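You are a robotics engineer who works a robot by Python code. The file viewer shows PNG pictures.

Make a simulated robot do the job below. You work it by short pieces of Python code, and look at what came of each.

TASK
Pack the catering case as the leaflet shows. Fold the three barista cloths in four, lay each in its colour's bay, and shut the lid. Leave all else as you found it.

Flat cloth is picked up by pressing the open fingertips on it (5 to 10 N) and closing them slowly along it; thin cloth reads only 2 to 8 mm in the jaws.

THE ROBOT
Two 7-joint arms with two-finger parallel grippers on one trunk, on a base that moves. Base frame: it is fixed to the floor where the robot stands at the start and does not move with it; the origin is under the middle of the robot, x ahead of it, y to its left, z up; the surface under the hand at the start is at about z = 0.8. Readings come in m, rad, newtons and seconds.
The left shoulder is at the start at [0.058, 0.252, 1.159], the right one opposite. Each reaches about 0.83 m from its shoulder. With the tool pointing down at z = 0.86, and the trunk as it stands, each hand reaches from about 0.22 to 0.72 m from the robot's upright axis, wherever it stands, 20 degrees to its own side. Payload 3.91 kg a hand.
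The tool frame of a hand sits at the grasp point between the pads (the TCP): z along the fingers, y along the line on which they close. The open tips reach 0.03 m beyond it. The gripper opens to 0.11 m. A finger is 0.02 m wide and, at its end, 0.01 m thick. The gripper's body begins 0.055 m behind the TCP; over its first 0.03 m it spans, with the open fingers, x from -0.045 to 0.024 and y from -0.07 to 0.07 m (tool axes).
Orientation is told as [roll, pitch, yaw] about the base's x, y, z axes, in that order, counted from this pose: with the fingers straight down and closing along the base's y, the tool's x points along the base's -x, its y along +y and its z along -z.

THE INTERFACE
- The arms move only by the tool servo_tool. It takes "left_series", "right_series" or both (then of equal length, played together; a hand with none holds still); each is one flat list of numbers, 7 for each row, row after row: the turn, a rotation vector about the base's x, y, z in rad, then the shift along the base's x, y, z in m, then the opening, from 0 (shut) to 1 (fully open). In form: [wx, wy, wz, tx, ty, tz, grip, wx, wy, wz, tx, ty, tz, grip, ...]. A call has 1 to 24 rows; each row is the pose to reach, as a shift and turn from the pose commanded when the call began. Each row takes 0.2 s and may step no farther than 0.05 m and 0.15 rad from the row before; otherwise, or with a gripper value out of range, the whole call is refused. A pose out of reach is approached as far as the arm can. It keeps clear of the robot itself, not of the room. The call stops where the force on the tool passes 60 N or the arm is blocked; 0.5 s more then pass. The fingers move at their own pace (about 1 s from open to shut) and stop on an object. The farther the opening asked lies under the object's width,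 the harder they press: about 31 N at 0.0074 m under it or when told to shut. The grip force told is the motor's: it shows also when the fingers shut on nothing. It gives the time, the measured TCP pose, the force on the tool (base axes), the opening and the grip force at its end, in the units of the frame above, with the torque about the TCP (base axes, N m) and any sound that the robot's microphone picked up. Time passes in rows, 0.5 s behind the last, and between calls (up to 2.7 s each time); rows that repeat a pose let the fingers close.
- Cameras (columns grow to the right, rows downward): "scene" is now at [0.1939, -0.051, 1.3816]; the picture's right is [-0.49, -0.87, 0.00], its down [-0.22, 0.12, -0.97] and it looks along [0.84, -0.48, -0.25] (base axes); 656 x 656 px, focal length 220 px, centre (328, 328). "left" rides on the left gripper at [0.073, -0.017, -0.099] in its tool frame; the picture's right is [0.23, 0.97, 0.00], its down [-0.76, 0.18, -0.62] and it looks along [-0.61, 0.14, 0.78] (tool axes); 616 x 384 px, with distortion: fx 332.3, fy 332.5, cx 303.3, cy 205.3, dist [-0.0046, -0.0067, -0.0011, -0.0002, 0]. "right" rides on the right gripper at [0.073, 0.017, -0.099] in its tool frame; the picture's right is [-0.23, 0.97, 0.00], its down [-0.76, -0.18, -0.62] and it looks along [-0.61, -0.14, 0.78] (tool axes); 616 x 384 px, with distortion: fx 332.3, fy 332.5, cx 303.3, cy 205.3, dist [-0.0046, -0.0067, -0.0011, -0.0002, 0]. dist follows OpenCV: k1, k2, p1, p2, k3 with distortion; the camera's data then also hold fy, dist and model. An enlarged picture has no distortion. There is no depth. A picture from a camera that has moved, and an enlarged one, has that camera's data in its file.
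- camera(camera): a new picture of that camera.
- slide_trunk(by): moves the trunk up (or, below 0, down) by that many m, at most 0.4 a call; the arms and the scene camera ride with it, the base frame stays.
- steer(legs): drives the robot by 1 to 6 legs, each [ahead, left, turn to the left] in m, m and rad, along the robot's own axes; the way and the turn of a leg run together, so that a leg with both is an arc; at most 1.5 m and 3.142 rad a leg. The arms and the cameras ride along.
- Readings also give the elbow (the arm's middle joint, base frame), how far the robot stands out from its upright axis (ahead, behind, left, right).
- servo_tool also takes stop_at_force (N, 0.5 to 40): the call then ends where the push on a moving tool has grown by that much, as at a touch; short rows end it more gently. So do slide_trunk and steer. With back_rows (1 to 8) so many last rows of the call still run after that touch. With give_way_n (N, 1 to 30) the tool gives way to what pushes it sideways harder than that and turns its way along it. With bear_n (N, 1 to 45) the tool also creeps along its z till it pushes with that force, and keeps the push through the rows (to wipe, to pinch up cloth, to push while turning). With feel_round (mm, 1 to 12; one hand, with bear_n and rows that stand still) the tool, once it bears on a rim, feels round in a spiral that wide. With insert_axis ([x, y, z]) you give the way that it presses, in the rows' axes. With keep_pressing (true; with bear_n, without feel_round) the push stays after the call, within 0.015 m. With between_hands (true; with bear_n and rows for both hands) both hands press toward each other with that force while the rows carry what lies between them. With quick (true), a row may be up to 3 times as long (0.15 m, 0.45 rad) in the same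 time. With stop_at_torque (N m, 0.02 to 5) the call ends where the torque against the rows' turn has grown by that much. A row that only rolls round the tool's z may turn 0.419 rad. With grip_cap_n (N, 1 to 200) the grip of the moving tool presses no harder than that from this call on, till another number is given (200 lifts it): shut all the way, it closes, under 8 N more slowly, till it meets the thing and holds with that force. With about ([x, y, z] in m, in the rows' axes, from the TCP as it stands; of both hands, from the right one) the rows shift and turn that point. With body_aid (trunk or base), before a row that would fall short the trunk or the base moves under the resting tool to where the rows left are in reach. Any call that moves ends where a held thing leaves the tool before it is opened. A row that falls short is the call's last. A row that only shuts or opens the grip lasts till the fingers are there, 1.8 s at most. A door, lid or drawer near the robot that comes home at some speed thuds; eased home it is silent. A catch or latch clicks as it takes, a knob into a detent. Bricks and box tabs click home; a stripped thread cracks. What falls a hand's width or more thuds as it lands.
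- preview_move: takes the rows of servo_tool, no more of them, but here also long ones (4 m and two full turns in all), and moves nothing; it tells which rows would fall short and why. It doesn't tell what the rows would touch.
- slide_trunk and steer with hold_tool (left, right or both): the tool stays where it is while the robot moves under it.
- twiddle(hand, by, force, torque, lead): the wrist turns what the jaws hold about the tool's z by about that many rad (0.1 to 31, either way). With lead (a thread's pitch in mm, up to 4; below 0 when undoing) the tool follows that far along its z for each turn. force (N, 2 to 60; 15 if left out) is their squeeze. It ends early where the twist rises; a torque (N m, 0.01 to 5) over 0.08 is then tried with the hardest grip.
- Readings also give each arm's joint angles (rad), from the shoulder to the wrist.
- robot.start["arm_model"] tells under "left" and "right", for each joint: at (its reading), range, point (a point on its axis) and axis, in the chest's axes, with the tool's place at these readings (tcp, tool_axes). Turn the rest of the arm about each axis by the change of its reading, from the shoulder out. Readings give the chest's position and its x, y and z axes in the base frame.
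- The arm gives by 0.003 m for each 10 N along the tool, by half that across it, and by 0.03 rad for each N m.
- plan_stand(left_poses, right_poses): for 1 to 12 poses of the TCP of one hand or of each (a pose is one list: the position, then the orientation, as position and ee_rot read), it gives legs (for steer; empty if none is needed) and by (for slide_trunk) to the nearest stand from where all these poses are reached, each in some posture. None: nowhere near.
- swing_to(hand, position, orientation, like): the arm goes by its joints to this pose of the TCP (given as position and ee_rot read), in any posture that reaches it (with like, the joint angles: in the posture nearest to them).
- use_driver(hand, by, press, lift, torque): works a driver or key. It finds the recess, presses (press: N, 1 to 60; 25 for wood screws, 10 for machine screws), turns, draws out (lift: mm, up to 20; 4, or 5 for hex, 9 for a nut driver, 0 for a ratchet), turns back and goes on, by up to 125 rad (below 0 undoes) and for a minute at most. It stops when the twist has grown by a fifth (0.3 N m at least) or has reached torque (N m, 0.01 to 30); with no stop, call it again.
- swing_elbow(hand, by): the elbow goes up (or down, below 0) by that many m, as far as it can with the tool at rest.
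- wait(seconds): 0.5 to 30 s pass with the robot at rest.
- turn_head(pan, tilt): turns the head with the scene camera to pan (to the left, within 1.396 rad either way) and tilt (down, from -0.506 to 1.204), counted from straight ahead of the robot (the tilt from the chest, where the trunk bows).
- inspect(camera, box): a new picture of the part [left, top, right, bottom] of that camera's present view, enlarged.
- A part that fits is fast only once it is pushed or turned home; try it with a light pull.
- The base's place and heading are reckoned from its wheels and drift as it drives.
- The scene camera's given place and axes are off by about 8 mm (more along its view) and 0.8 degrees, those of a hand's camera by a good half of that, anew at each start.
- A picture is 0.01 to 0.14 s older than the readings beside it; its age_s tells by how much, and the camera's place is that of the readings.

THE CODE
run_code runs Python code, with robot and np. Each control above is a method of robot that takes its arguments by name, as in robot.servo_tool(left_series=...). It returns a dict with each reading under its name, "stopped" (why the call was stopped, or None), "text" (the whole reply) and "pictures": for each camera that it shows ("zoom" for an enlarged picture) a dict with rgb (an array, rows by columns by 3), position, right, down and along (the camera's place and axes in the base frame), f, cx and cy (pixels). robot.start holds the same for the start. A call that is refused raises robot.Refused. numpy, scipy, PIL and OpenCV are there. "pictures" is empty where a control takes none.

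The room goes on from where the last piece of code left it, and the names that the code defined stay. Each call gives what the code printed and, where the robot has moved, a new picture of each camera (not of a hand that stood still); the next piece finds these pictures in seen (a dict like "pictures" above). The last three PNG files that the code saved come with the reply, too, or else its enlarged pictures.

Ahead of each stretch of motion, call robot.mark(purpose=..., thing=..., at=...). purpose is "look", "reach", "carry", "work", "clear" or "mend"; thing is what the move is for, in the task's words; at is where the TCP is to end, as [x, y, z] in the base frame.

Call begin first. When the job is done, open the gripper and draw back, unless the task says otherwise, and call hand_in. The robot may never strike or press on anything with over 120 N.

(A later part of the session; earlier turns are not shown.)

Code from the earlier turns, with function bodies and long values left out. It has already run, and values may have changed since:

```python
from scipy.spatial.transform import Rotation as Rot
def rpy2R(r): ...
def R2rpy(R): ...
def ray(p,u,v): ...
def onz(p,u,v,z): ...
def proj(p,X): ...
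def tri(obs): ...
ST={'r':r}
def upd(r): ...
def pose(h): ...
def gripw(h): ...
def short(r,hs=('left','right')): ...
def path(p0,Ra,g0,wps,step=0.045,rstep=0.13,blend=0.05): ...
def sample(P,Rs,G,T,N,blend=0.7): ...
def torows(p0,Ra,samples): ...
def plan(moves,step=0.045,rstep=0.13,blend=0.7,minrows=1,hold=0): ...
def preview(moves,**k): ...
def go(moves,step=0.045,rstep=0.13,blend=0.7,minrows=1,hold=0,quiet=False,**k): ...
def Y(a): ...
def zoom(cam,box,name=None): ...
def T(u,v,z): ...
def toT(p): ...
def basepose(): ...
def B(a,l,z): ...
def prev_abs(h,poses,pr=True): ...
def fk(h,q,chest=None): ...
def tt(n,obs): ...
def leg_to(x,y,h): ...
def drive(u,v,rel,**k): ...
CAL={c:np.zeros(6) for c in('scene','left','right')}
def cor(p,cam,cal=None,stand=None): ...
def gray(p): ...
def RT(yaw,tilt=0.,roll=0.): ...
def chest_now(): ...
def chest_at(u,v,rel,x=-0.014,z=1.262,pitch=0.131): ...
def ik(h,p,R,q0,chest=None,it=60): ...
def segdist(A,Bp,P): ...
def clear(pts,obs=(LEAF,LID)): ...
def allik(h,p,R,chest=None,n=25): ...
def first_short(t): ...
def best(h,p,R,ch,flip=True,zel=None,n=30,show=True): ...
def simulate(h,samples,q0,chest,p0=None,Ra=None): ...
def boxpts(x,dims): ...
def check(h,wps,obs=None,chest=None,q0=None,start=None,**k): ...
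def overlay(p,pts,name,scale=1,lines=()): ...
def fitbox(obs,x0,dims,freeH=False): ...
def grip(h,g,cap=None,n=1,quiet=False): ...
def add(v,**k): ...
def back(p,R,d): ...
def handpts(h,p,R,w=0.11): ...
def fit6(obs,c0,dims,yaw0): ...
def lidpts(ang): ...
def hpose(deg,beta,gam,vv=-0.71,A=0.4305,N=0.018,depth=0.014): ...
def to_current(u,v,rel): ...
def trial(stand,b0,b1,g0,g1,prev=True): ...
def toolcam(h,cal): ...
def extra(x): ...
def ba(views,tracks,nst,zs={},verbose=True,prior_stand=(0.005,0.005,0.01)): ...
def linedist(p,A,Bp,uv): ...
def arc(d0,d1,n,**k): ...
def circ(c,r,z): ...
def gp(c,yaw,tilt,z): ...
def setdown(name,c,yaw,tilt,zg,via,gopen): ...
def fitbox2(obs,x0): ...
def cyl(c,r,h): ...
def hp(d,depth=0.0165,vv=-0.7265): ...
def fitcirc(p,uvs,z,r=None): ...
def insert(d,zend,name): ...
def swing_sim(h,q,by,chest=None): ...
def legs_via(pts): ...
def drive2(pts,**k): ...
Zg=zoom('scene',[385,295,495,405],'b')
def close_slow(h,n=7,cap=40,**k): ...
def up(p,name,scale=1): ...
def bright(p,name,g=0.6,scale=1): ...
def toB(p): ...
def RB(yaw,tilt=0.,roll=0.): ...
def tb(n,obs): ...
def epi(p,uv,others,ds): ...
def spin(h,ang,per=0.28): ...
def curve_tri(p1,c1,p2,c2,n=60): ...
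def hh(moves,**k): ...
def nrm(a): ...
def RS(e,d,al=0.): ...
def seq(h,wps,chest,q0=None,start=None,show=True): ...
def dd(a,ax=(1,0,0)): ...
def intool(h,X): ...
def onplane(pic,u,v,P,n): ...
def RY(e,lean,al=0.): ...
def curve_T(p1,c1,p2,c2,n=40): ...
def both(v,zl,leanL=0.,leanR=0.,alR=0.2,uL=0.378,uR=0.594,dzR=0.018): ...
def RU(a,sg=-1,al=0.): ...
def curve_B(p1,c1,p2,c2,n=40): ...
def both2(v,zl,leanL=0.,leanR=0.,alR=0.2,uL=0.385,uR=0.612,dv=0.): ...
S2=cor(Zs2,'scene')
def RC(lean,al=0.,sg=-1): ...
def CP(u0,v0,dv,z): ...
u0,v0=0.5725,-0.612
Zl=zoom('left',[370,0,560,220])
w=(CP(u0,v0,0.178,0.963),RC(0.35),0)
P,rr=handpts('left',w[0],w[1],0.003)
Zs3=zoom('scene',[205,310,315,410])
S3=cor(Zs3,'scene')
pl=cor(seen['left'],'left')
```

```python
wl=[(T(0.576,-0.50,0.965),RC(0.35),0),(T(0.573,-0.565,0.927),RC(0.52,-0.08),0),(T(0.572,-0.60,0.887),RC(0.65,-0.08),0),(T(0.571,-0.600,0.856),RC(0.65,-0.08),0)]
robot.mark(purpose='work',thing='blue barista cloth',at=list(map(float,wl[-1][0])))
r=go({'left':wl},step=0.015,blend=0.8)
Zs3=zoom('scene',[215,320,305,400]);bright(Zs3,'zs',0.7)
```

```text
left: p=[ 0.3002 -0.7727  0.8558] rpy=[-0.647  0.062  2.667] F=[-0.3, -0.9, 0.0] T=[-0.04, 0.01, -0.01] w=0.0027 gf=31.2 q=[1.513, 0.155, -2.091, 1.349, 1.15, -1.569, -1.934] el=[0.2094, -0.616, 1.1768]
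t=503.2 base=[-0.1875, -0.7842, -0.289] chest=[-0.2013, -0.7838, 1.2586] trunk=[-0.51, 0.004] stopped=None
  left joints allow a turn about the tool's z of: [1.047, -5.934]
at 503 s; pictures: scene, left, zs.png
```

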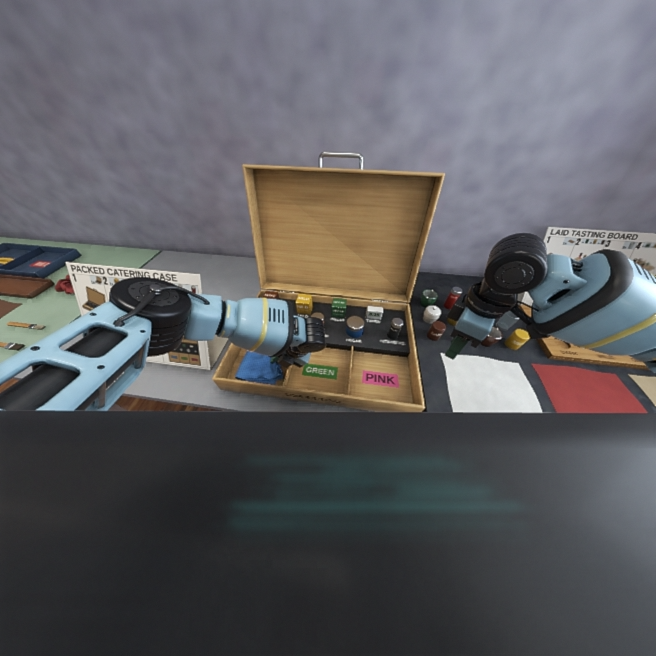

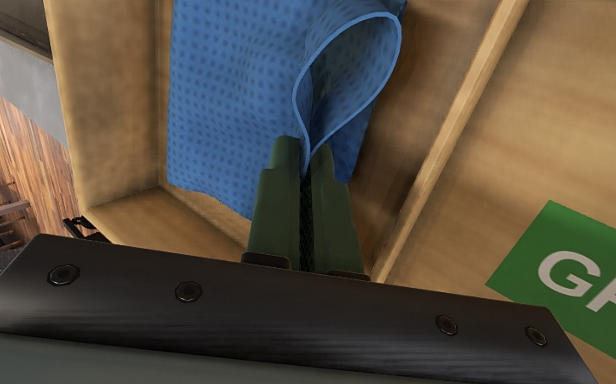

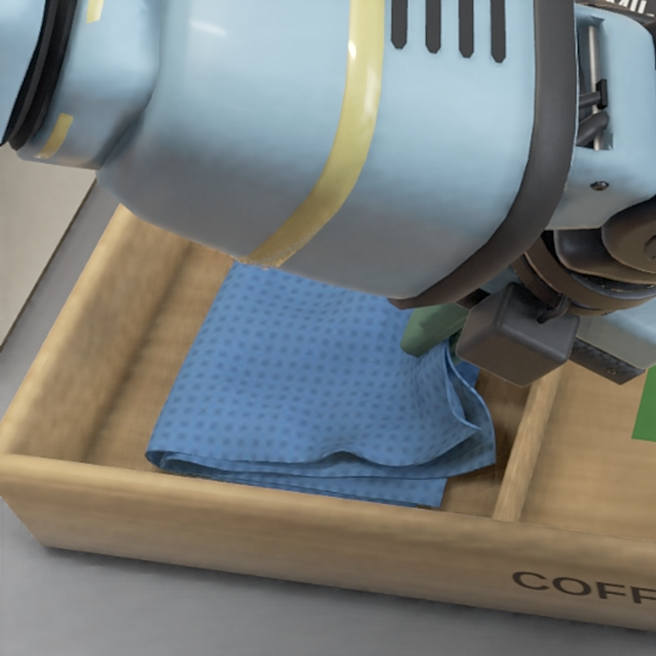

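```python
pL,RL=pose('left')
r=go({'left':[(pL+T(0,0.005,-0.004),RL,0)]},minrows=2,quiet=True)
pL,RL=pose('left')
robot.mark(purpose='clear',thing='blue barista cloth',at=list(map(float,back(pL,RL,0.06))))
r=grip('left',0.12,quiet=True)
r=go({'left':[(back(pL,RL,0.035)+T(0,-0.004,0),RL,0.13),(back(pL,RL,0.06)+[0,0,0.03],RL,0.15)]},step=0.012)
Zs3=zoom('scene',[215,320,305,400]);bright(Zs3,'zs',0.7)
```

```text
left: p=[ 0.2824 -0.8     0.9298] rpy=[-0.646  0.065  2.662] F=[0.2, 0.2, 0.1] T=[0.01, 0.03, -0.03] w=0.0157 gf=0.0 q=[1.621, 0.154, -2.0, 1.482, 1.229, -1.709, -1.902] el=[0.2129, -0.6198, 1.2174]
t=506.7 base=[-0.1875, -0.7842, -0.289] chest=[-0.2013, -0.7838, 1.2587] trunk=[-0.51, 0.004] stopped=None
  left joints allow a turn about the tool's z of: [1.047, -5.061]
at 507 s; pictures: scene, left, zs.png
```

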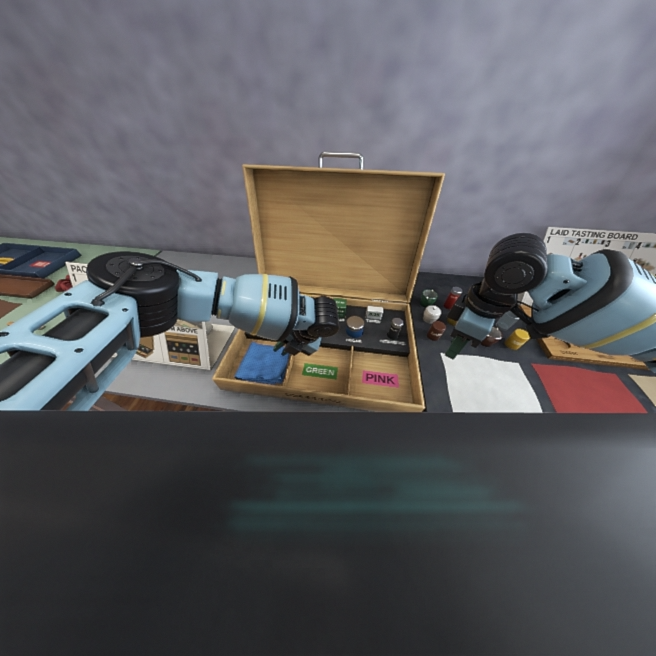

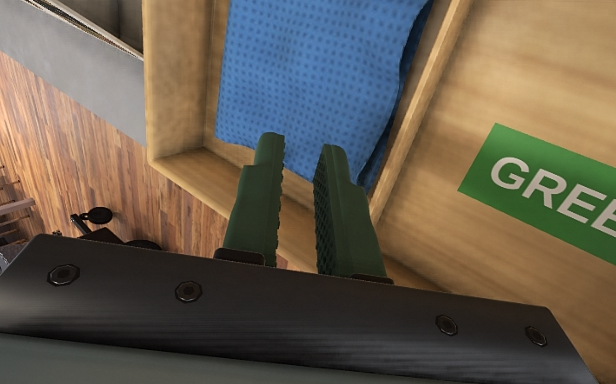

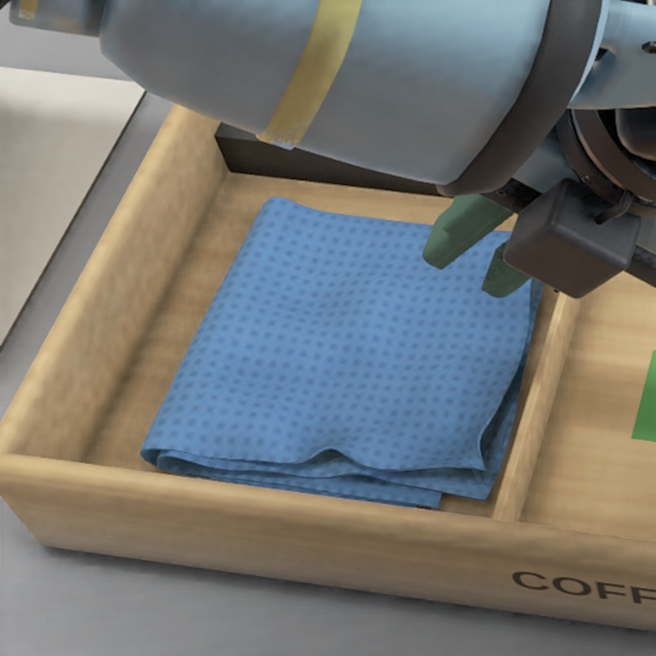

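```python
bright(Zg,'zg',0.7,1.4)
G=cor(Zg,'scene')
for a,b in [(300,154),(160,237),(182,430),(198,122)]: print(toT(onz(G,a,b,0.81)),toT(onz(G,a,b,0.84)))
print(toT(np.array(G['position'])))
```

```text
[ 0.6254 -1.8633  0.81  ] [ 0.6021 -1.845   0.84  ]
[ 0.5768 -1.7868  0.81  ] [ 0.5564 -1.7732  0.84  ]
[ 0.4812 -1.776   0.81  ] [ 0.4666 -1.763   0.84  ]
[ 0.6441 -1.8192  0.81  ] [ 0.6197 -1.8036  0.84  ]
[ 0.2423 -1.5629  1.3027]
at 507 s; pictures: zg.png
```

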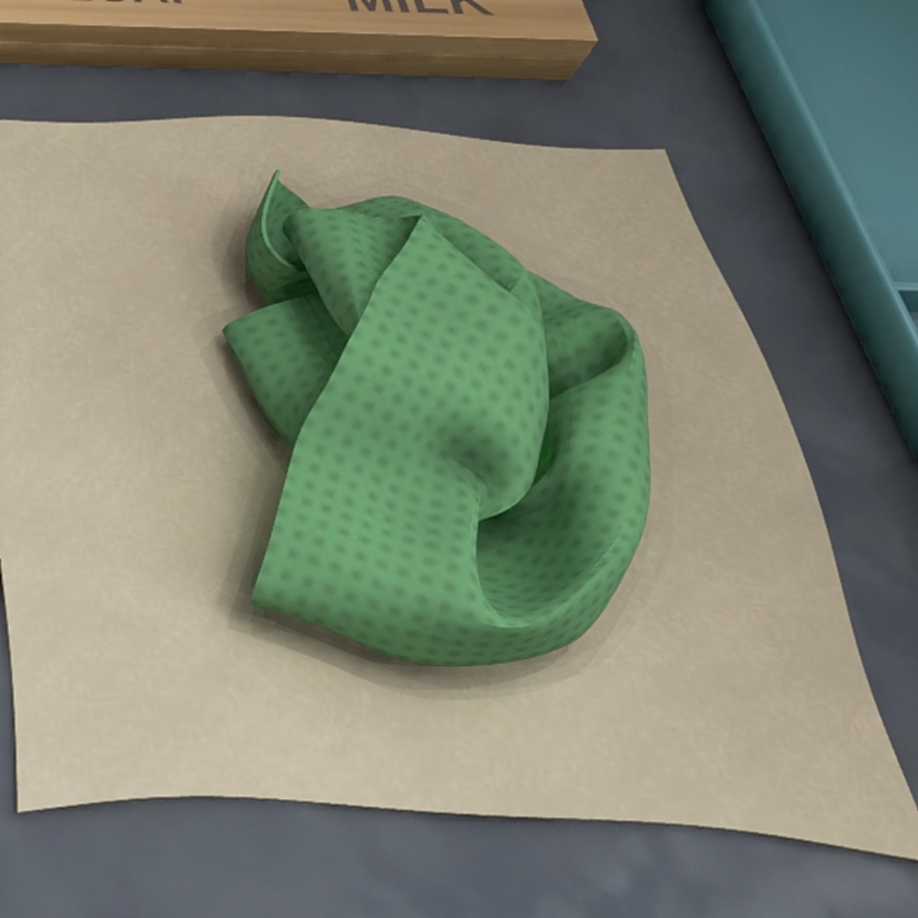

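```python
mv={'left':[(pose('left')[0]+[0,0,0.06],None,0.2),(B(0.36,0.25,1.06),RB(-2.2,0),0.35)],'right':[(B(0.335,-0.30,1.03),RB(0.0,0),0.4)]}
seq('left',[mv['left'][1]],chest_now());seq('right',mv['right'],chest_now())
robot.mark(purpose='reach',thing='green barista cloth',at=list(map(float,T(0.62,-1.81,0.87))))
r=go(mv,blend=1.2,quiet=True)
r=drive(0.155,-1.63,0.3)
print(toT(pose('right')[0]))
```

```text
l [ 0.458 -0.511  1.06 ] err 0.000 mg 0.29 [ 1.74  1.02 -1.63  2.17  1.57 -1.54 -1.06] el [ 0.28 -0.26  1.26] wr [ 0.46 -0.51  1.25]
   r [ 0.489 -1.061  1.03 ] err 0.000 mg 0.21 [ 1.12  1.13 -1.02  2.24  1.39 -1.73  1.03] el [ 0.33 -1.32  1.18] wr [ 0.49 -1.06  1.22]
left: p=[-0.0955 -1.3593  1.0589] rpy=[-0.007 -0.003 -2.316] F=[0.5, -0.2, -1.8] T=[-0.02, -0.01, 0.0] w=0.0392 gf=0.1 q=[1.756, 1.023, -1.646, 2.164, 1.574, -1.531, -1.059] el=[-0.2152, -1.0769, 1.263]
right: p=[-0.183  -1.9032  1.0299] rpy=[-0.004  0.001 -0.111] F=[0.1, 0.2, -0.9] T=[0.02, -0.02, -0.01] w=0.044 gf=0.0 q=[1.108, 1.124, -1.0, 2.238, 1.381, -1.737, 1.025] el=[-0.3941, -2.1257, 1.1761]
t=517.5 base=[-0.4846, -1.5698, -0.112] chest=[-0.4944, -1.5674, 1.2603] trunk=[-0.51, 0.004] stopped=None
leg [-0.138 -0.824  0.198] dt 7.600000000000023 base uv [ 0.1502 -1.636   0.    ] rel 0.279
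[ 0.5561 -1.8293  1.0299]
at 518 s; pictures: scene, right, left
```

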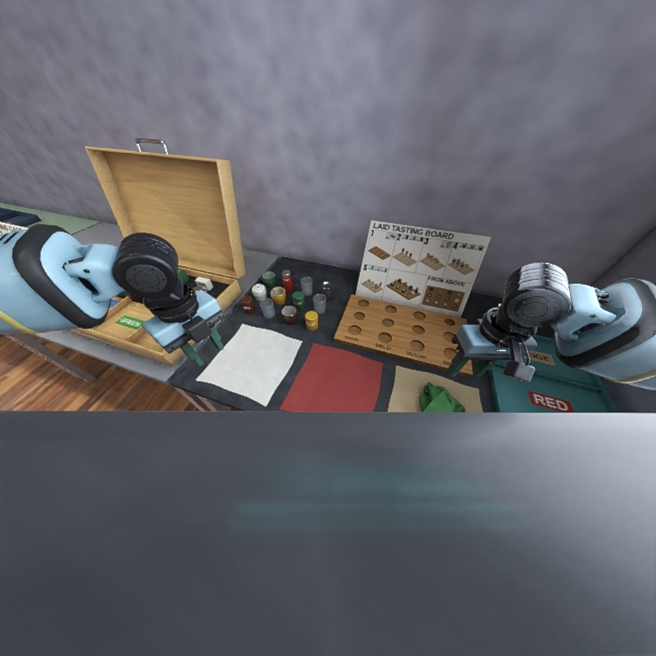

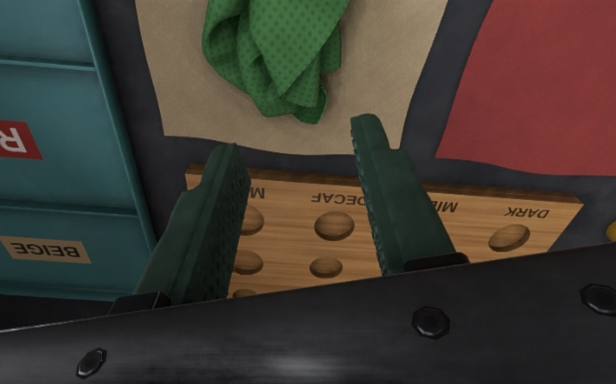

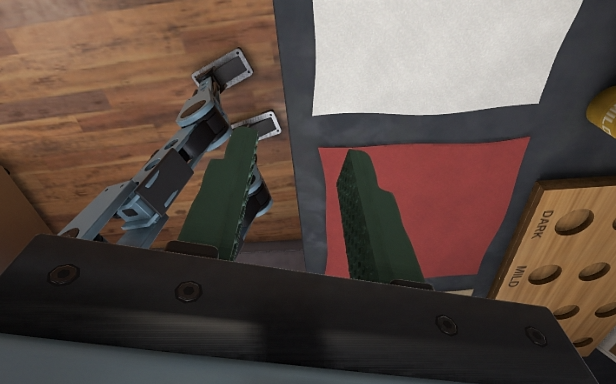

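```python
Zs=zoom('scene',[408,366,474,422]);bright(Zs,'zs',0.65,1.4)
Zr=zoom('right',[190,0,370,135]);bright(Zr,'zr',0.55,1.8)
```

```text
at 518 s; pictures: zs.png, zr.png
```

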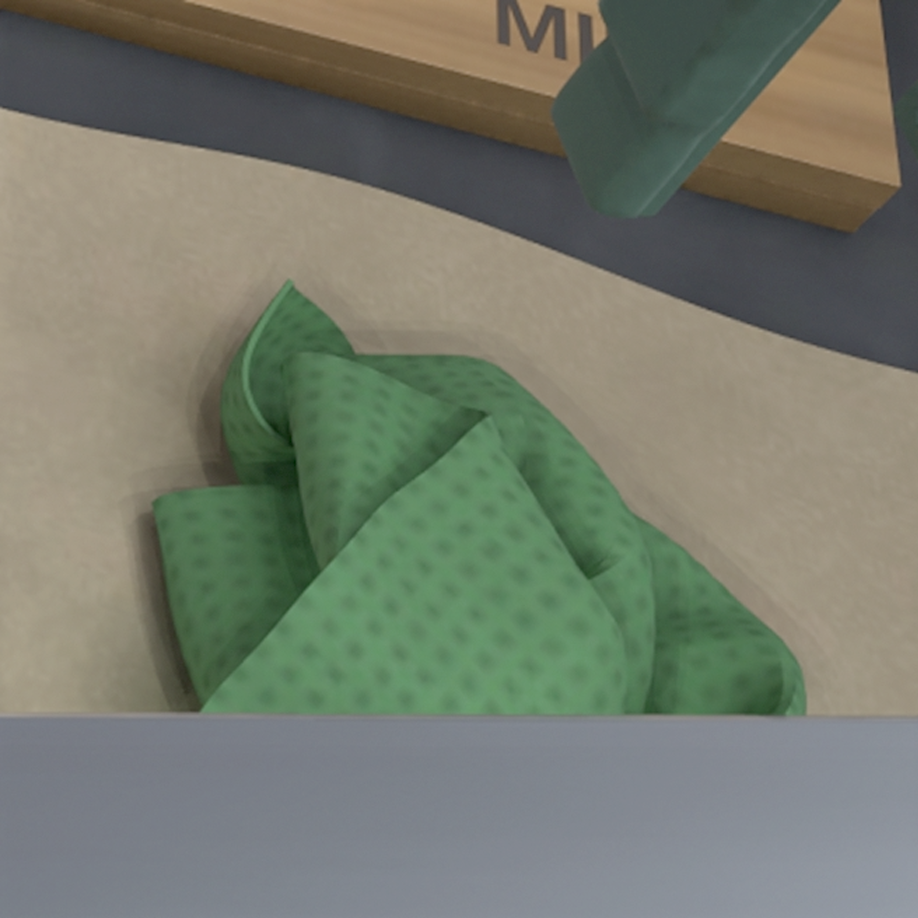

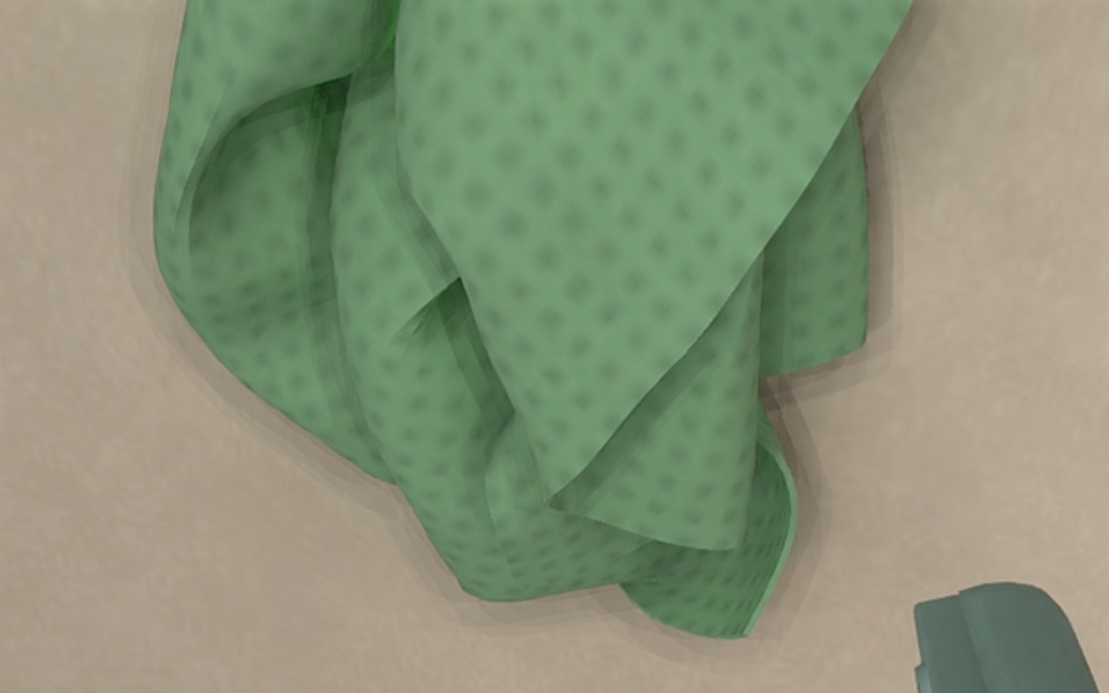

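```python
S2=cor(Zs,'scene');R2=cor(Zr,'right');ks,kr=1.4,1.8
def P2(n,s,r_): return tt(n,[(S2,s[0]/ks,s[1]/ks),(R2,r_[0]/kr,r_[1]/kr)])
tip=P2('tip',(290,281),(748,636));P2('apex',(488,415),(548,500));P2('fold2',(295,355),(740,548));P2('low',(153,501),(866,346));P2('dimple',(591,577),(462,279))
print('edge1');E1=curve_T(R2,np.array([(775,570),(797,510),(782,460),(760,430)])/kr,S2,np.array([(290,281),(262,320),(244,370),(250,405),(268,430),(292,443)])/ks)
print('edge2');E2=curve_T(R2,np.array([(700,634),(655,615),(622,588)])/kr,S2,np.array([(290,281),(320,312),(345,338),(356,357)])/ks)
print('table edge',toT(onz(cor(seen['left'],'left'),285,100,0.80)))
```

```text
tip [ 0.6269 -1.8179  0.8245] [array([-0.9, -3.8]), array([-1.1, -3.3])]
apex [ 0.601  -1.8546  0.8317] [array([-0.8, -1.5]), array([-0.7, -1.4])]
fold2 [ 0.6123 -1.8204  0.8193] [array([-1.2, -3.8]), array([-1.3, -3.3])]
low [ 0.5829 -1.7986  0.795 ] [array([-1.3, -3.1]), array([-1.2, -2.7])]
dimple [ 0.5628 -1.8669  0.8444] [array([-0.4, -0.5]), array([-0.4, -0.5])]
edge1
[431. 317.] [187. 229.] [ 0.6164 -1.8133  0.8214] 0.0
[443. 283.] [176. 260.] [ 0.6054 -1.8103  0.8203] 0.1
[434. 256.] [180. 292.] [ 0.5984 -1.8133  0.8149] 0.0
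[422. 239.] [198. 310.] [ 0.5929 -1.8178  0.8161] 0.2
edge2
[389. 352.] [210. 204.] [ 0.6369 -1.8257  0.8057] 0.0
[364. 342.] [229. 224.] [ 0.6377 -1.8346  0.7961] 0.0
[346. 327.] [249. 245.] [ 0.6338 -1.8415  0.7927] 0.2
table edge [ 0.4011 -1.3484  0.8   ]
at 518 s; pictures: none, as the robot has not moved
```

```python
Rg=RT(-0.33,-0.45);tip0=T(0.622,-1.819,0.835)
wr=[(back(tip0,Rg,0.065),Rg,0.25)]
seq('right',wr+[(tip0,Rg,0.25)],chest_now());preview({'right':wr})
robot.mark(purpose='reach',thing='green barista cloth',at=list(map(float,tip0)))
r=go({'right':wr},step=0.035)
Zr2=zoom('right',[200,30,420,200]);bright(Zr2,'zr',0.55,1.8)
Zs2=zoom('scene',[408,360,474,416]);bright(Zs2,'zs',0.65,1.2)
```

```text
r [ 0.649 -1.828  0.894] err 0.000 mg 0.28 [ 1.02  0.82 -1.06  1.36  1.52 -1.68  1.06] el [ 0.48 -2.04  1.11] wr [ 0.73 -1.85  1.06]
   r [ 0.622 -1.819  0.835] err 0.000 mg 0.35 [ 0.92  0.79 -1.09  1.36  1.47 -1.56  1.05] el [ 0.47 -2.03  1.09] wr [ 0.7  -1.85  1.01]
6 rows: every row is in reach
right: p=[-0.0964 -1.9383  0.8921] rpy=[ 0.     0.448 -0.722] F=[-0.7, 0.5, -0.3] T=[0.0, 0.05, -0.01] w=0.0281 gf=0.0 q=[1.012, 0.81, -1.038, 1.358, 1.51, -1.686, 1.056] el=[-0.3304, -2.0639, 1.1076]
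t=519.6 base=[-0.4846, -1.5699, -0.112] chest=[-0.4965, -1.568, 1.2601] trunk=[-0.51, 0.004] stopped=None
  right joints allow a turn about the tool's z of: [1.92, -4.014]
at 520 s; pictures: scene, right, zr.png, zs.png
```

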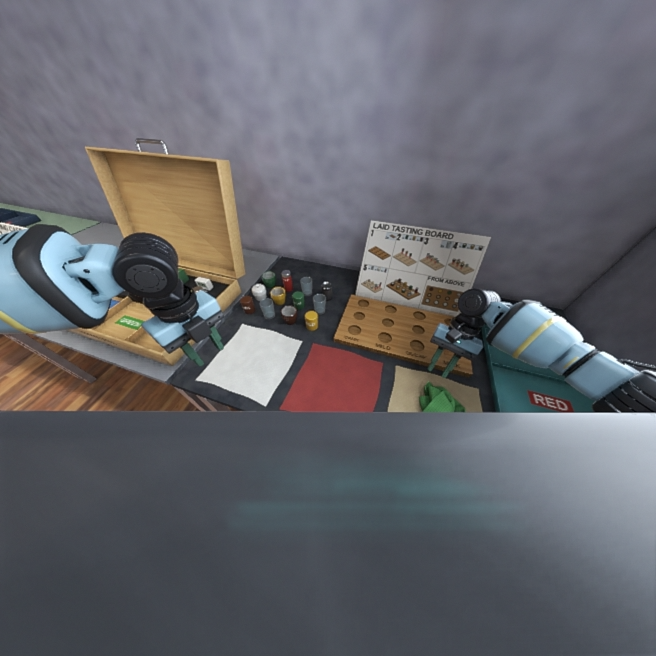

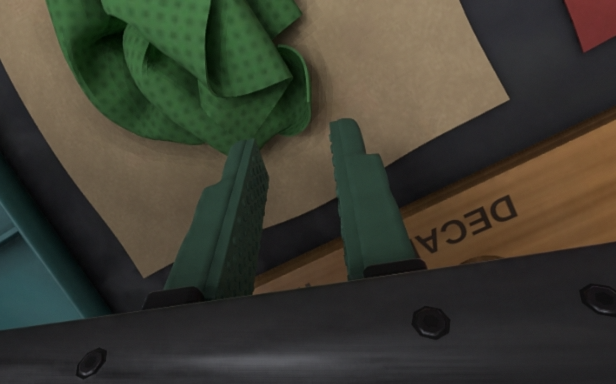

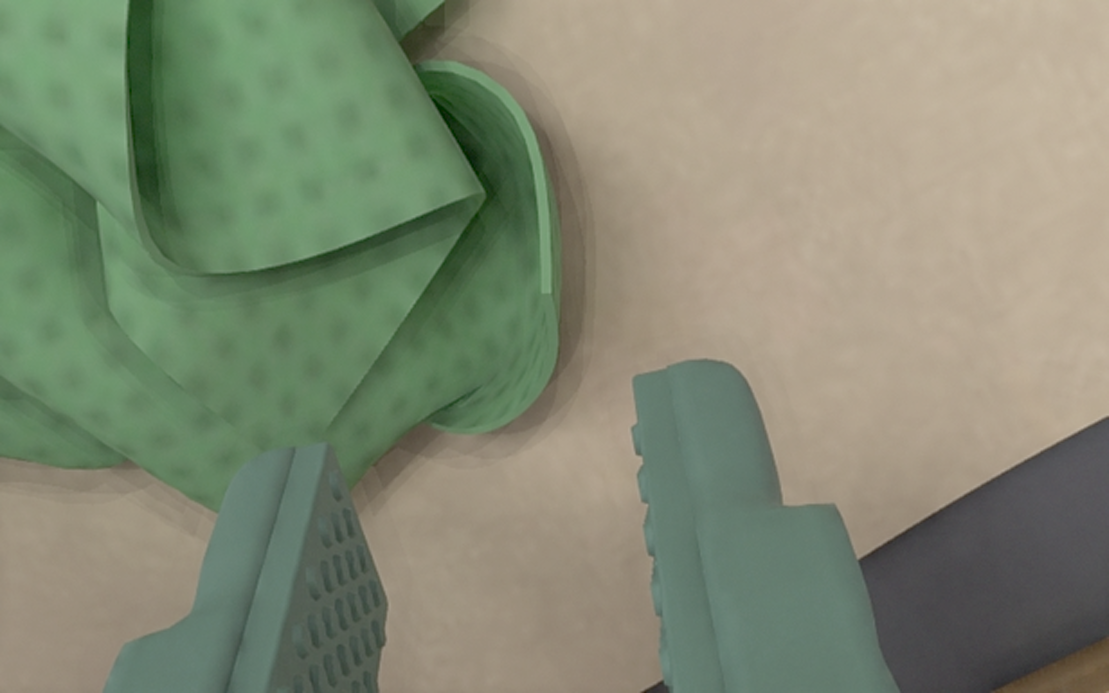

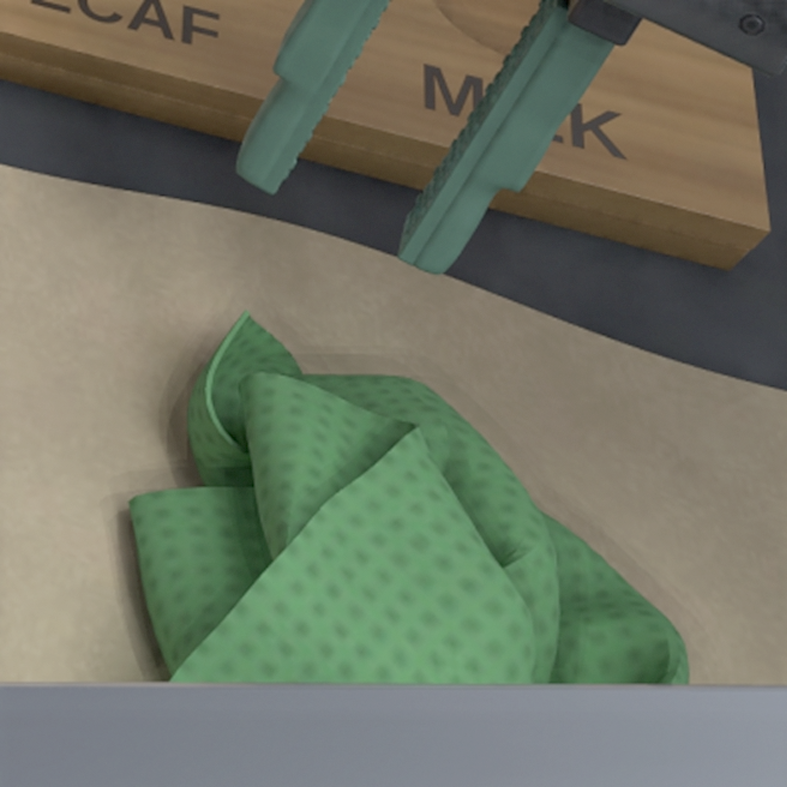

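```python
R3=cor(Zr2,'right')
def P3_(n,s,r1,r2): return tt(n,[(S2,s[0]/ks,s[1]/ks),(R2,r1[0]/kr,r1[1]/kr),(R3,r2[0]/kr,r2[1]/kr)])
tip=P3_('tip',(290,281),(748,636),(546,294));f2=P3_('fold2',(295,355),(740,548),(485,194))
tt('tip RR',[(R2,748/kr,636/kr),(R3,546/kr,294/kr)]);tt('f2 RR',[(R2,740/kr,548/kr),(R3,485/kr,194/kr)])
E1=curve_T(R3,np.array([(543,200),(520,120),(470,72),(425,63)])/kr,R2,np.array([(748,636),(775,570),(797,510),(782,460),(760,430)])/kr)
E2=curve_T(R3,np.array([(556,350),(525,410),(480,432),(432,426)])/kr,R2,np.array([(748,636),(700,634),(655,615),(622,588)])/kr)
for X in [tip,f2]+E1+E2: print(np.round(intool('right',X),4))
```

```text
tip [ 0.6197 -1.818   0.836 ] [array([13. , -1.1]), array([ 1.8, -8.9]), array([16.4,  1.5])]
fold2 [ 0.6055 -1.8197  0.8312] [array([10.8, -2.4]), array([ 3.7, -9.3]), array([11. ,  3.8])]
tip RR [ 0.6184 -1.8197  0.8458] [array([-2.3,  0.3]), array([ 2.7, -2.6])]
f2 RR [ 0.6051 -1.8211  0.8397] [array([ 0.3, -0. ]), array([-0.3,  0.3])]
[302. 111.] [422. 239.] [ 0.6017 -1.816   0.7899] 0.0
[289.  67.] [437. 298.] [ 0.6012 -1.8136  0.8433] 0.0
[261.  40.] [434. 307.] [ 0.5978 -1.8157  0.8583] 0.0
[236.  35.] [426. 328.] [ 0.5985 -1.8186  0.8722] 0.0
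[309. 194.] [400. 353.] [ 0.6236 -1.8231  0.8343] 0.0
[292. 228.] [375. 347.] [ 0.6273 -1.831   0.8224] 0.0
[267. 240.] [354. 333.] [ 0.6264 -1.8384  0.8147] 0.0
[240. 237.] [346. 327.] [ 0.6223 -1.8421  0.8195] 8.6
[0.0044 0.0005 0.0643]
[ 0.0139 -0.0058  0.0743]
[ 0.0003 -0.0035  0.1135]
[ 0.0245 -0.0014  0.066 ]
[ 0.0333 -0.0044  0.0535]
[ 0.0379 -0.007   0.0403]
[-0.0012 -0.0031  0.0635]
[-0.0118 -0.0094  0.0716]
[-0.0166 -0.0167  0.0779]
[-0.0121 -0.0215  0.0747]
at 520 s; pictures: none, as the robot has not moved
```

```python
p,R=pose('right')
Rg2=R@Rot.from_euler('x',0.2).as_matrix()
tips=p+R@np.array([0.001,-0.004,0.073]);pg=tips-0.03*Rg2[:,2]
print(toT(tips))
robot.mark(purpose='reach',thing='green barista cloth',at=list(map(float,pg)))
r=go({'right':[(back(pg,Rg2,0.025),Rg2,0.125),(pg,Rg2,0.125)]},step=0.008,rstep=0.08,blend=0.5)
Zr3=zoom('right',[215,70,385,200]);bright(Zr3,'zr',0.5,1.8)
Zs2=zoom('scene',[412,368,458,412]);bright(Zs2,'zs',0.6,1.1)
```

```text
[ 0.6175 -1.822   0.8267]
right: p=[-0.1107 -1.9228  0.8544] rpy=[-0.202  0.449 -0.729] F=[0.9, 0.3, 0.1] T=[0.02, -0.02, 0.0] w=0.0141 gf=0.0 q=[1.023, 0.705, -1.14, 1.285, 1.401, -1.763, 1.08] el=[-0.3118, -2.0394, 1.0914]
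t=521.3 base=[-0.4846, -1.5699, -0.112] chest=[-0.4965, -1.5679, 1.2601] trunk=[-0.51, 0.004] stopped=None
  right joints allow a turn about the tool's z of: [1.92, -4.014]
at 521 s; pictures: scene, right, zr.png, zs.png
```

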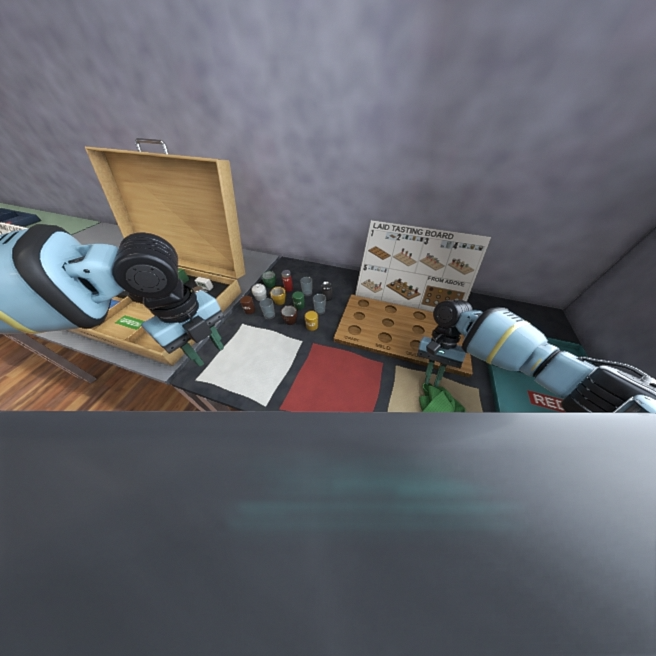

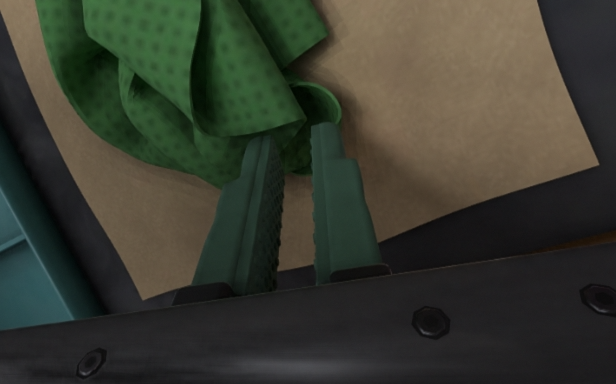

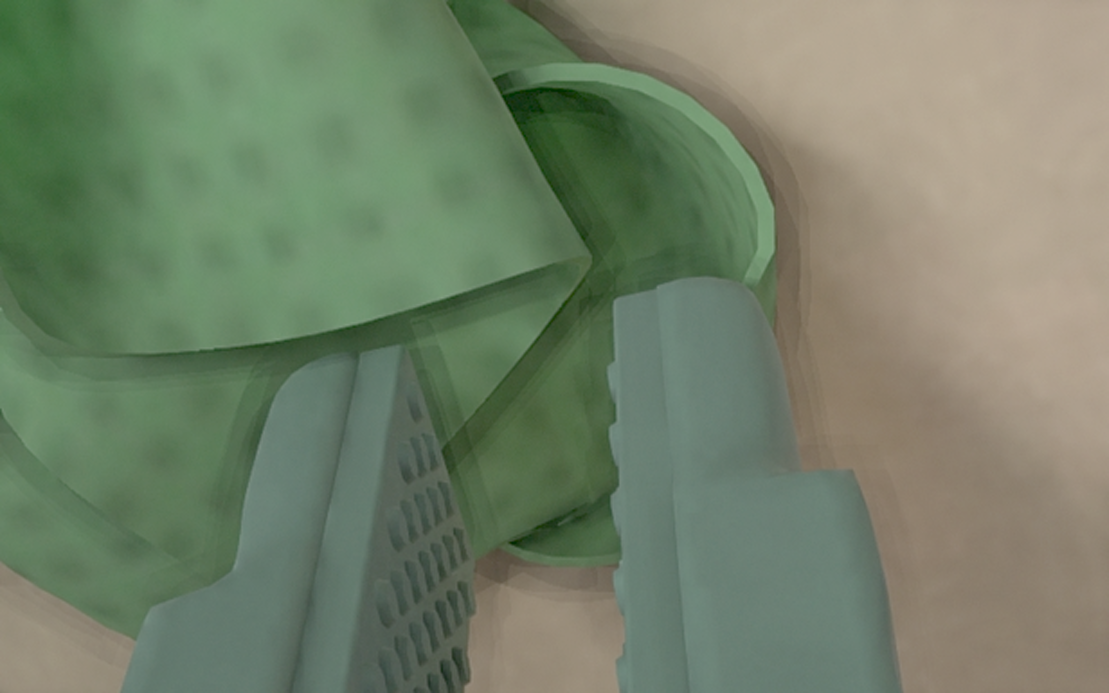

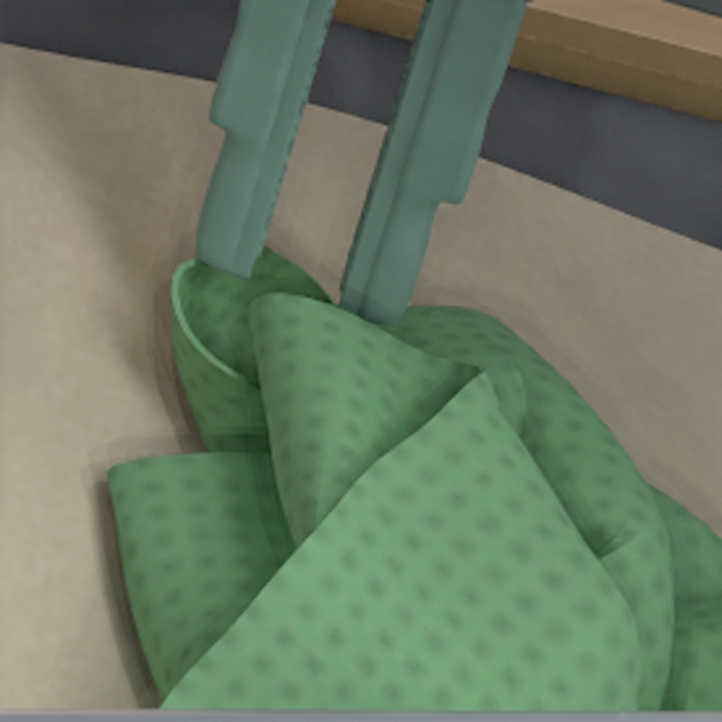

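```python
p,R=pose('right');w=ST['r']['right_grip_width']
R4c=cor(Zr3,'right')
for nm,P in (('cor',R4c),('raw',Zr3)):
    print(nm,[np.round(proj(P,p+R@np.array([x,s*w/2,0.03]))*kr) for s in (-1,1) for x in (0.01,-0.01)])
print('seen: inner near (405,345) far (470,540); outer near (614,298)')
S3=cor(Zs2,'scene')
print('scene',[np.round(proj(S3,p+R@np.array([0.01,s*w/2,0.03]))*1.1) for s in (-1,1)],'seen (342,308),(250,276)')
pl=robot.camera(camera='left')['pictures']['left'];pL,RL=pose('left');wl_=ST['r']['left_grip_width']
for nm,P in (('cor',cor(pl,'left')),('raw',pl)):
    print('left',nm,[np.round(proj(P,pL+RL@np.array([0.01,s*wl_/2,0.03])),1) for s in (-1,1)])
Zl=zoom('left',[220,110,380,190]);bright(Zl,'zl',0.5,1.5);print(Zl['f'],Zl['cx'],Zl['cy'])
for nm,P in (('cor',cor(Zl,'left')),('raw',Zl)):
    print('left zoom',nm,[np.round(proj(P,pL+RL@np.array([0.01,s*wl_/2,0.03]))*1.5) for s in (-1,1)])
```

```text
cor [array([539., 309.]), array([599., 533.]), array([728., 268.]), array([772., 498.])]
raw [array([472., 370.]), array([532., 573.]), array([644., 333.]), array([691., 541.])]
seen: inner near (405,345) far (470,540); outer near (614,298)
scene [array([319., 299.]), array([239., 271.])] seen (342,308),(250,276)
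left cor [array([264.6, 136.2]), array([352. , 154.2])]
left raw [array([266.2, 130.2]), array([355.3, 149.2])]
1279.0 320.7 405.2
left zoom cor [array([258., 209.]), array([762., 313.])]
left zoom raw [array([267., 175.]), array([781., 284.])]
at 521 s; pictures: zl.png
```

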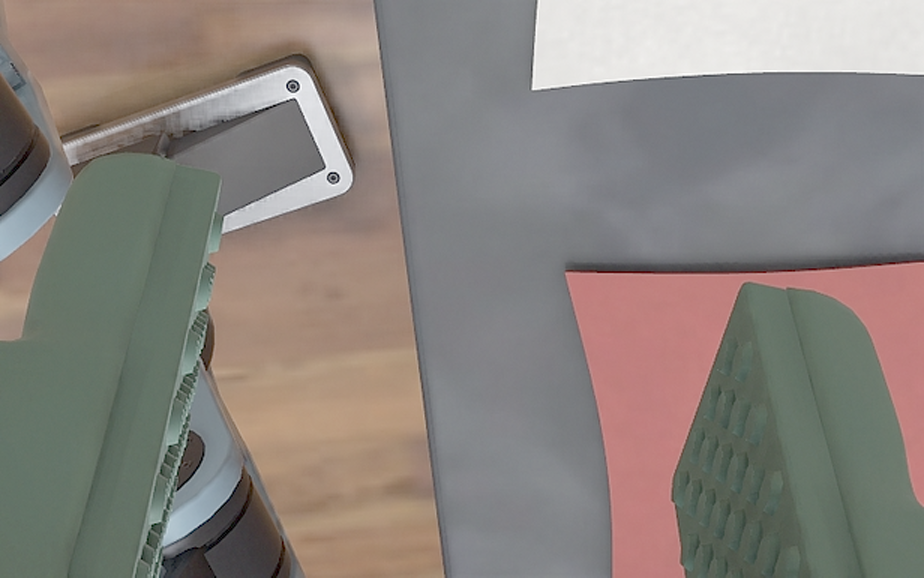

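```python
from scipy.optimize import least_squares
CAL_OLD={k_:v_.copy() for k_,v_ in CAL.items()}
def fitfing(Z,h,sc,px,w):
    p,R=pose(h);mid=p+R@np.array([0.01,0,0.0305]);m=np.mean(px,axis=0)/sc
    f=lambda x:np.r_[(proj(cor(Z,h,cal=np.r_[x[:2],0,x[2:],0]),mid)-m)/0.5,x[:2]/0.008,x[2:]/0.004]
    x=least_squares(f,np.zeros(4)).x;return np.r_[x[:2],0,x[2:],0]
CAL['right']=fitfing(Zr3,'right',kr,[(405,345),(614,298)],w);print(CAL['right'])
cl=fitfing(Zl,'left',1.5,[(222,175),(745,282)],wl_);print(cl);CAL['left']=cl
R2=cor(Zr,'right');R3=cor(Zr2,'right');R4=cor(Zr3,'right')
tip=P3_('tip',(290,281),(748,636),(546,294));f2=P3_('fold2',(295,355),(740,548),(485,194))
tt('tip RR',[(R2,748/kr,636/kr),(R3,546/kr,294/kr)]);f2=tt('f2 RRR',[(R2,740/kr,548/kr),(R3,485/kr,194/kr),(R4,592/kr,259/kr)])
print(intool('right',tip),intool('right',f2))
```

```text
[-0.0012  0.002   0.      0.0035  0.002   0.    ]
[ 0.      0.0018  0.      0.0031 -0.0001  0.    ]
tip [ 0.6184 -1.8113  0.8376] [array([-8.6, -5.6]), array([-5.9, -0.3]), array([-4.7, -4.1])]
fold2 [ 0.6036 -1.813   0.8331] [array([-10.5,  -5.8]), array([-3.9, -0. ]), array([-9.1, -1.4])]
tip RR [ 0.6194 -1.81    0.8359] [array([-2.6,  0.3]), array([ 2.9, -2.7])]
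f2 RRR [ 0.6052 -1.8113  0.8289] [array([ 0.6, -0.3]), array([3.1, 3.2]), array([-5.6, -4.1])]
[0.0055 0.0083 0.02  ] [0.013  0.0066 0.0339]
at 521 s; pictures: none, as the robot has not moved
```

```python
p,R=pose('right')
robot.mark(purpose='mend',thing='green barista cloth',at=list(map(float,p+R@[0.002,0.008,0.008])))
r=go({'right':[(p+R@[0,0.001,-0.014],R,0.14),(p+R@[0.002,0.0085,-0.016],R,0.14)]},step=0.006,blend=0.4)
Zr4=zoom('right',[215,70,385,200]);bright(Zr4,'zr',0.5,1.8)
Zs2=zoom('scene',[412,368,458,412]);bright(Zs2,'zs',0.6,1.1)
```

```text
right: p=[-0.1    -1.9186  0.8675] rpy=[-0.202  0.446 -0.724] F=[-0.5, -0.1, 0.0] T=[-0.01, -0.04, -0.02] w=0.015 gf=0.2 q=[1.051, 0.686, -1.133, 1.272, 1.405, -1.792, 1.084] el=[-0.3016, -2.035, 1.0982]
t=522.4 base=[-0.4846, -1.5699, -0.112] chest=[-0.4963, -1.5677, 1.2601] trunk=[-0.51, 0.004] stopped=None
  right joints allow a turn about the tool's z of: [1.92, -4.014]
at 522 s; pictures: scene, right, zr.png, zs.png
```

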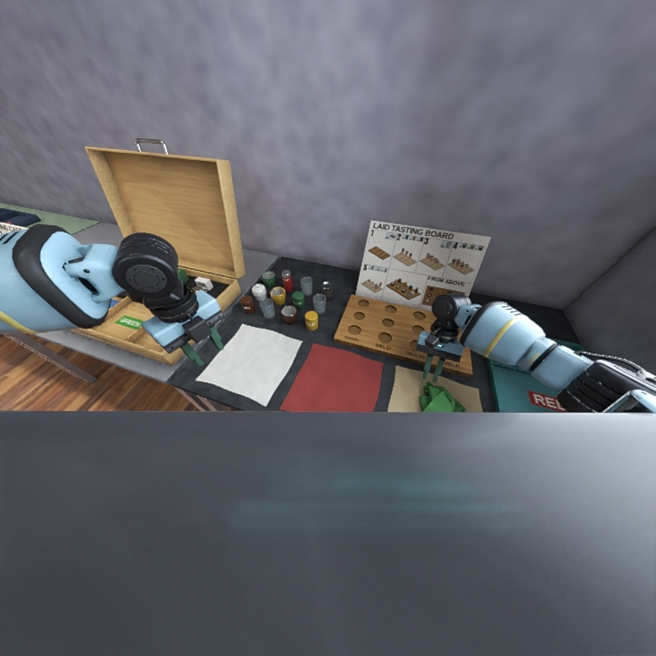

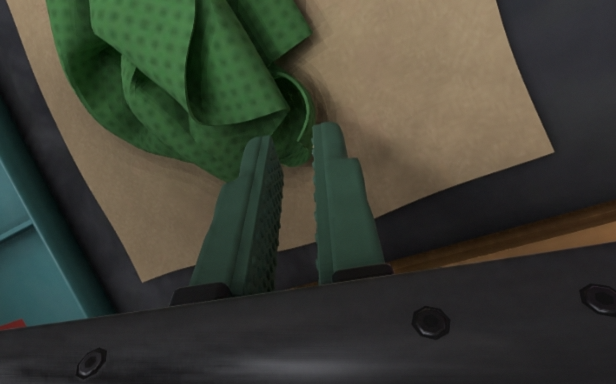

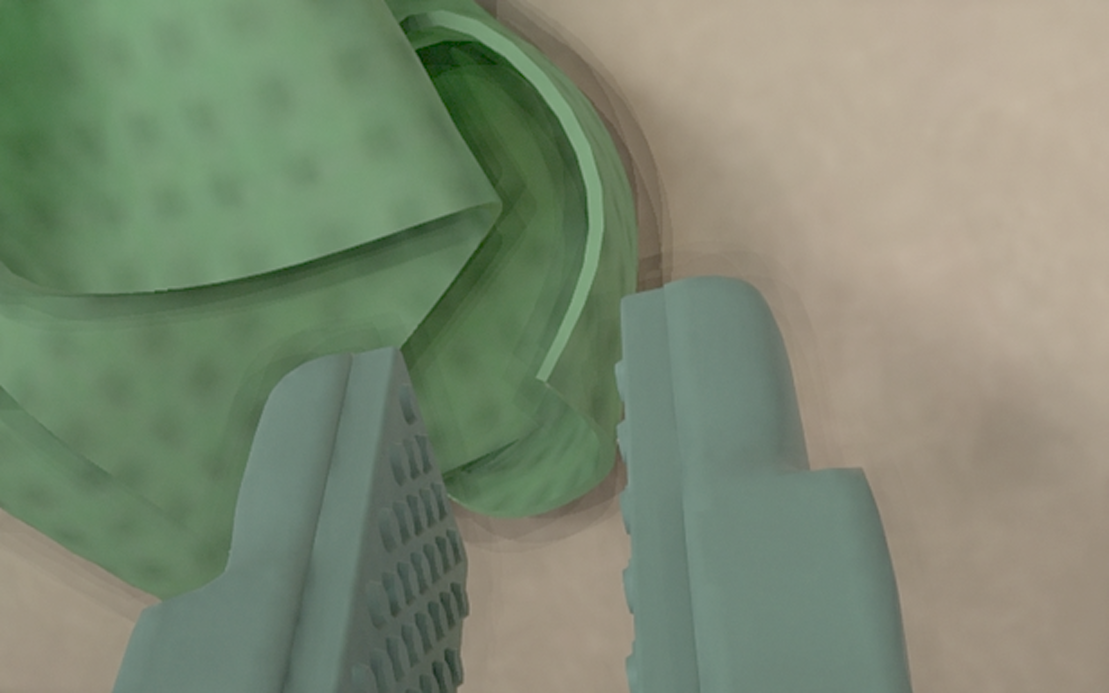

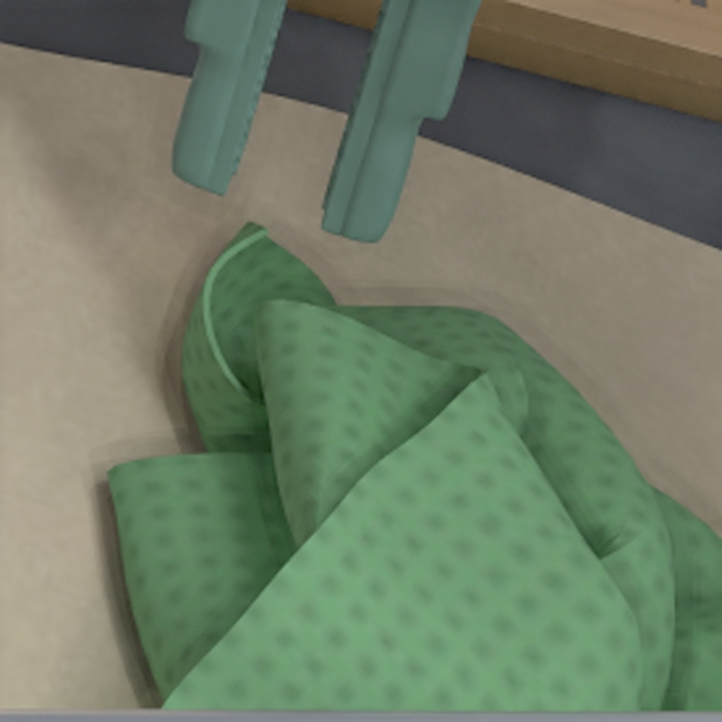

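```python
p,R=pose('right')
print(intool('right',tt('tip',[(cor(Zr4,'right'),541/kr,379/kr),(cor(Zs2,'scene'),267/1.1,233/1.1)])))
r=go({'right':[(p+R@[0.0,0.001,0.024],R,0.14)]},step=0.006)
Zr4=zoom('right',[215,70,385,200]);bright(Zr4,'zr',0.5,1.8)
Zs2=zoom('scene',[412,368,458,412]);bright(Zs2,'zs',0.6,1.1)
```

```text
tip [ 0.6194 -1.8152  0.8305] [array([-8.4,  3.5]), array([-7.7, -1.1])]
[-0.0004 -0.0011  0.0419]
right: p=[-0.1105 -1.9146  0.8474] rpy=[-0.202  0.446 -0.724] F=[-0.4, 0.4, 0.1] T=[-0.01, 0.02, 0.03] w=0.015 gf=0.0 q=[1.026, 0.686, -1.168, 1.274, 1.403, -1.74, 1.087] el=[-0.3065, -2.0315, 1.0923]
t=523.9 base=[-0.4846, -1.5699, -0.112] chest=[-0.4965, -1.5678, 1.2601] trunk=[-0.51, 0.004] stopped=None
  right joints allow a turn about the tool's z of: [1.92, -4.014]
at 524 s; pictures: scene, right, zr.png, zs.png
```

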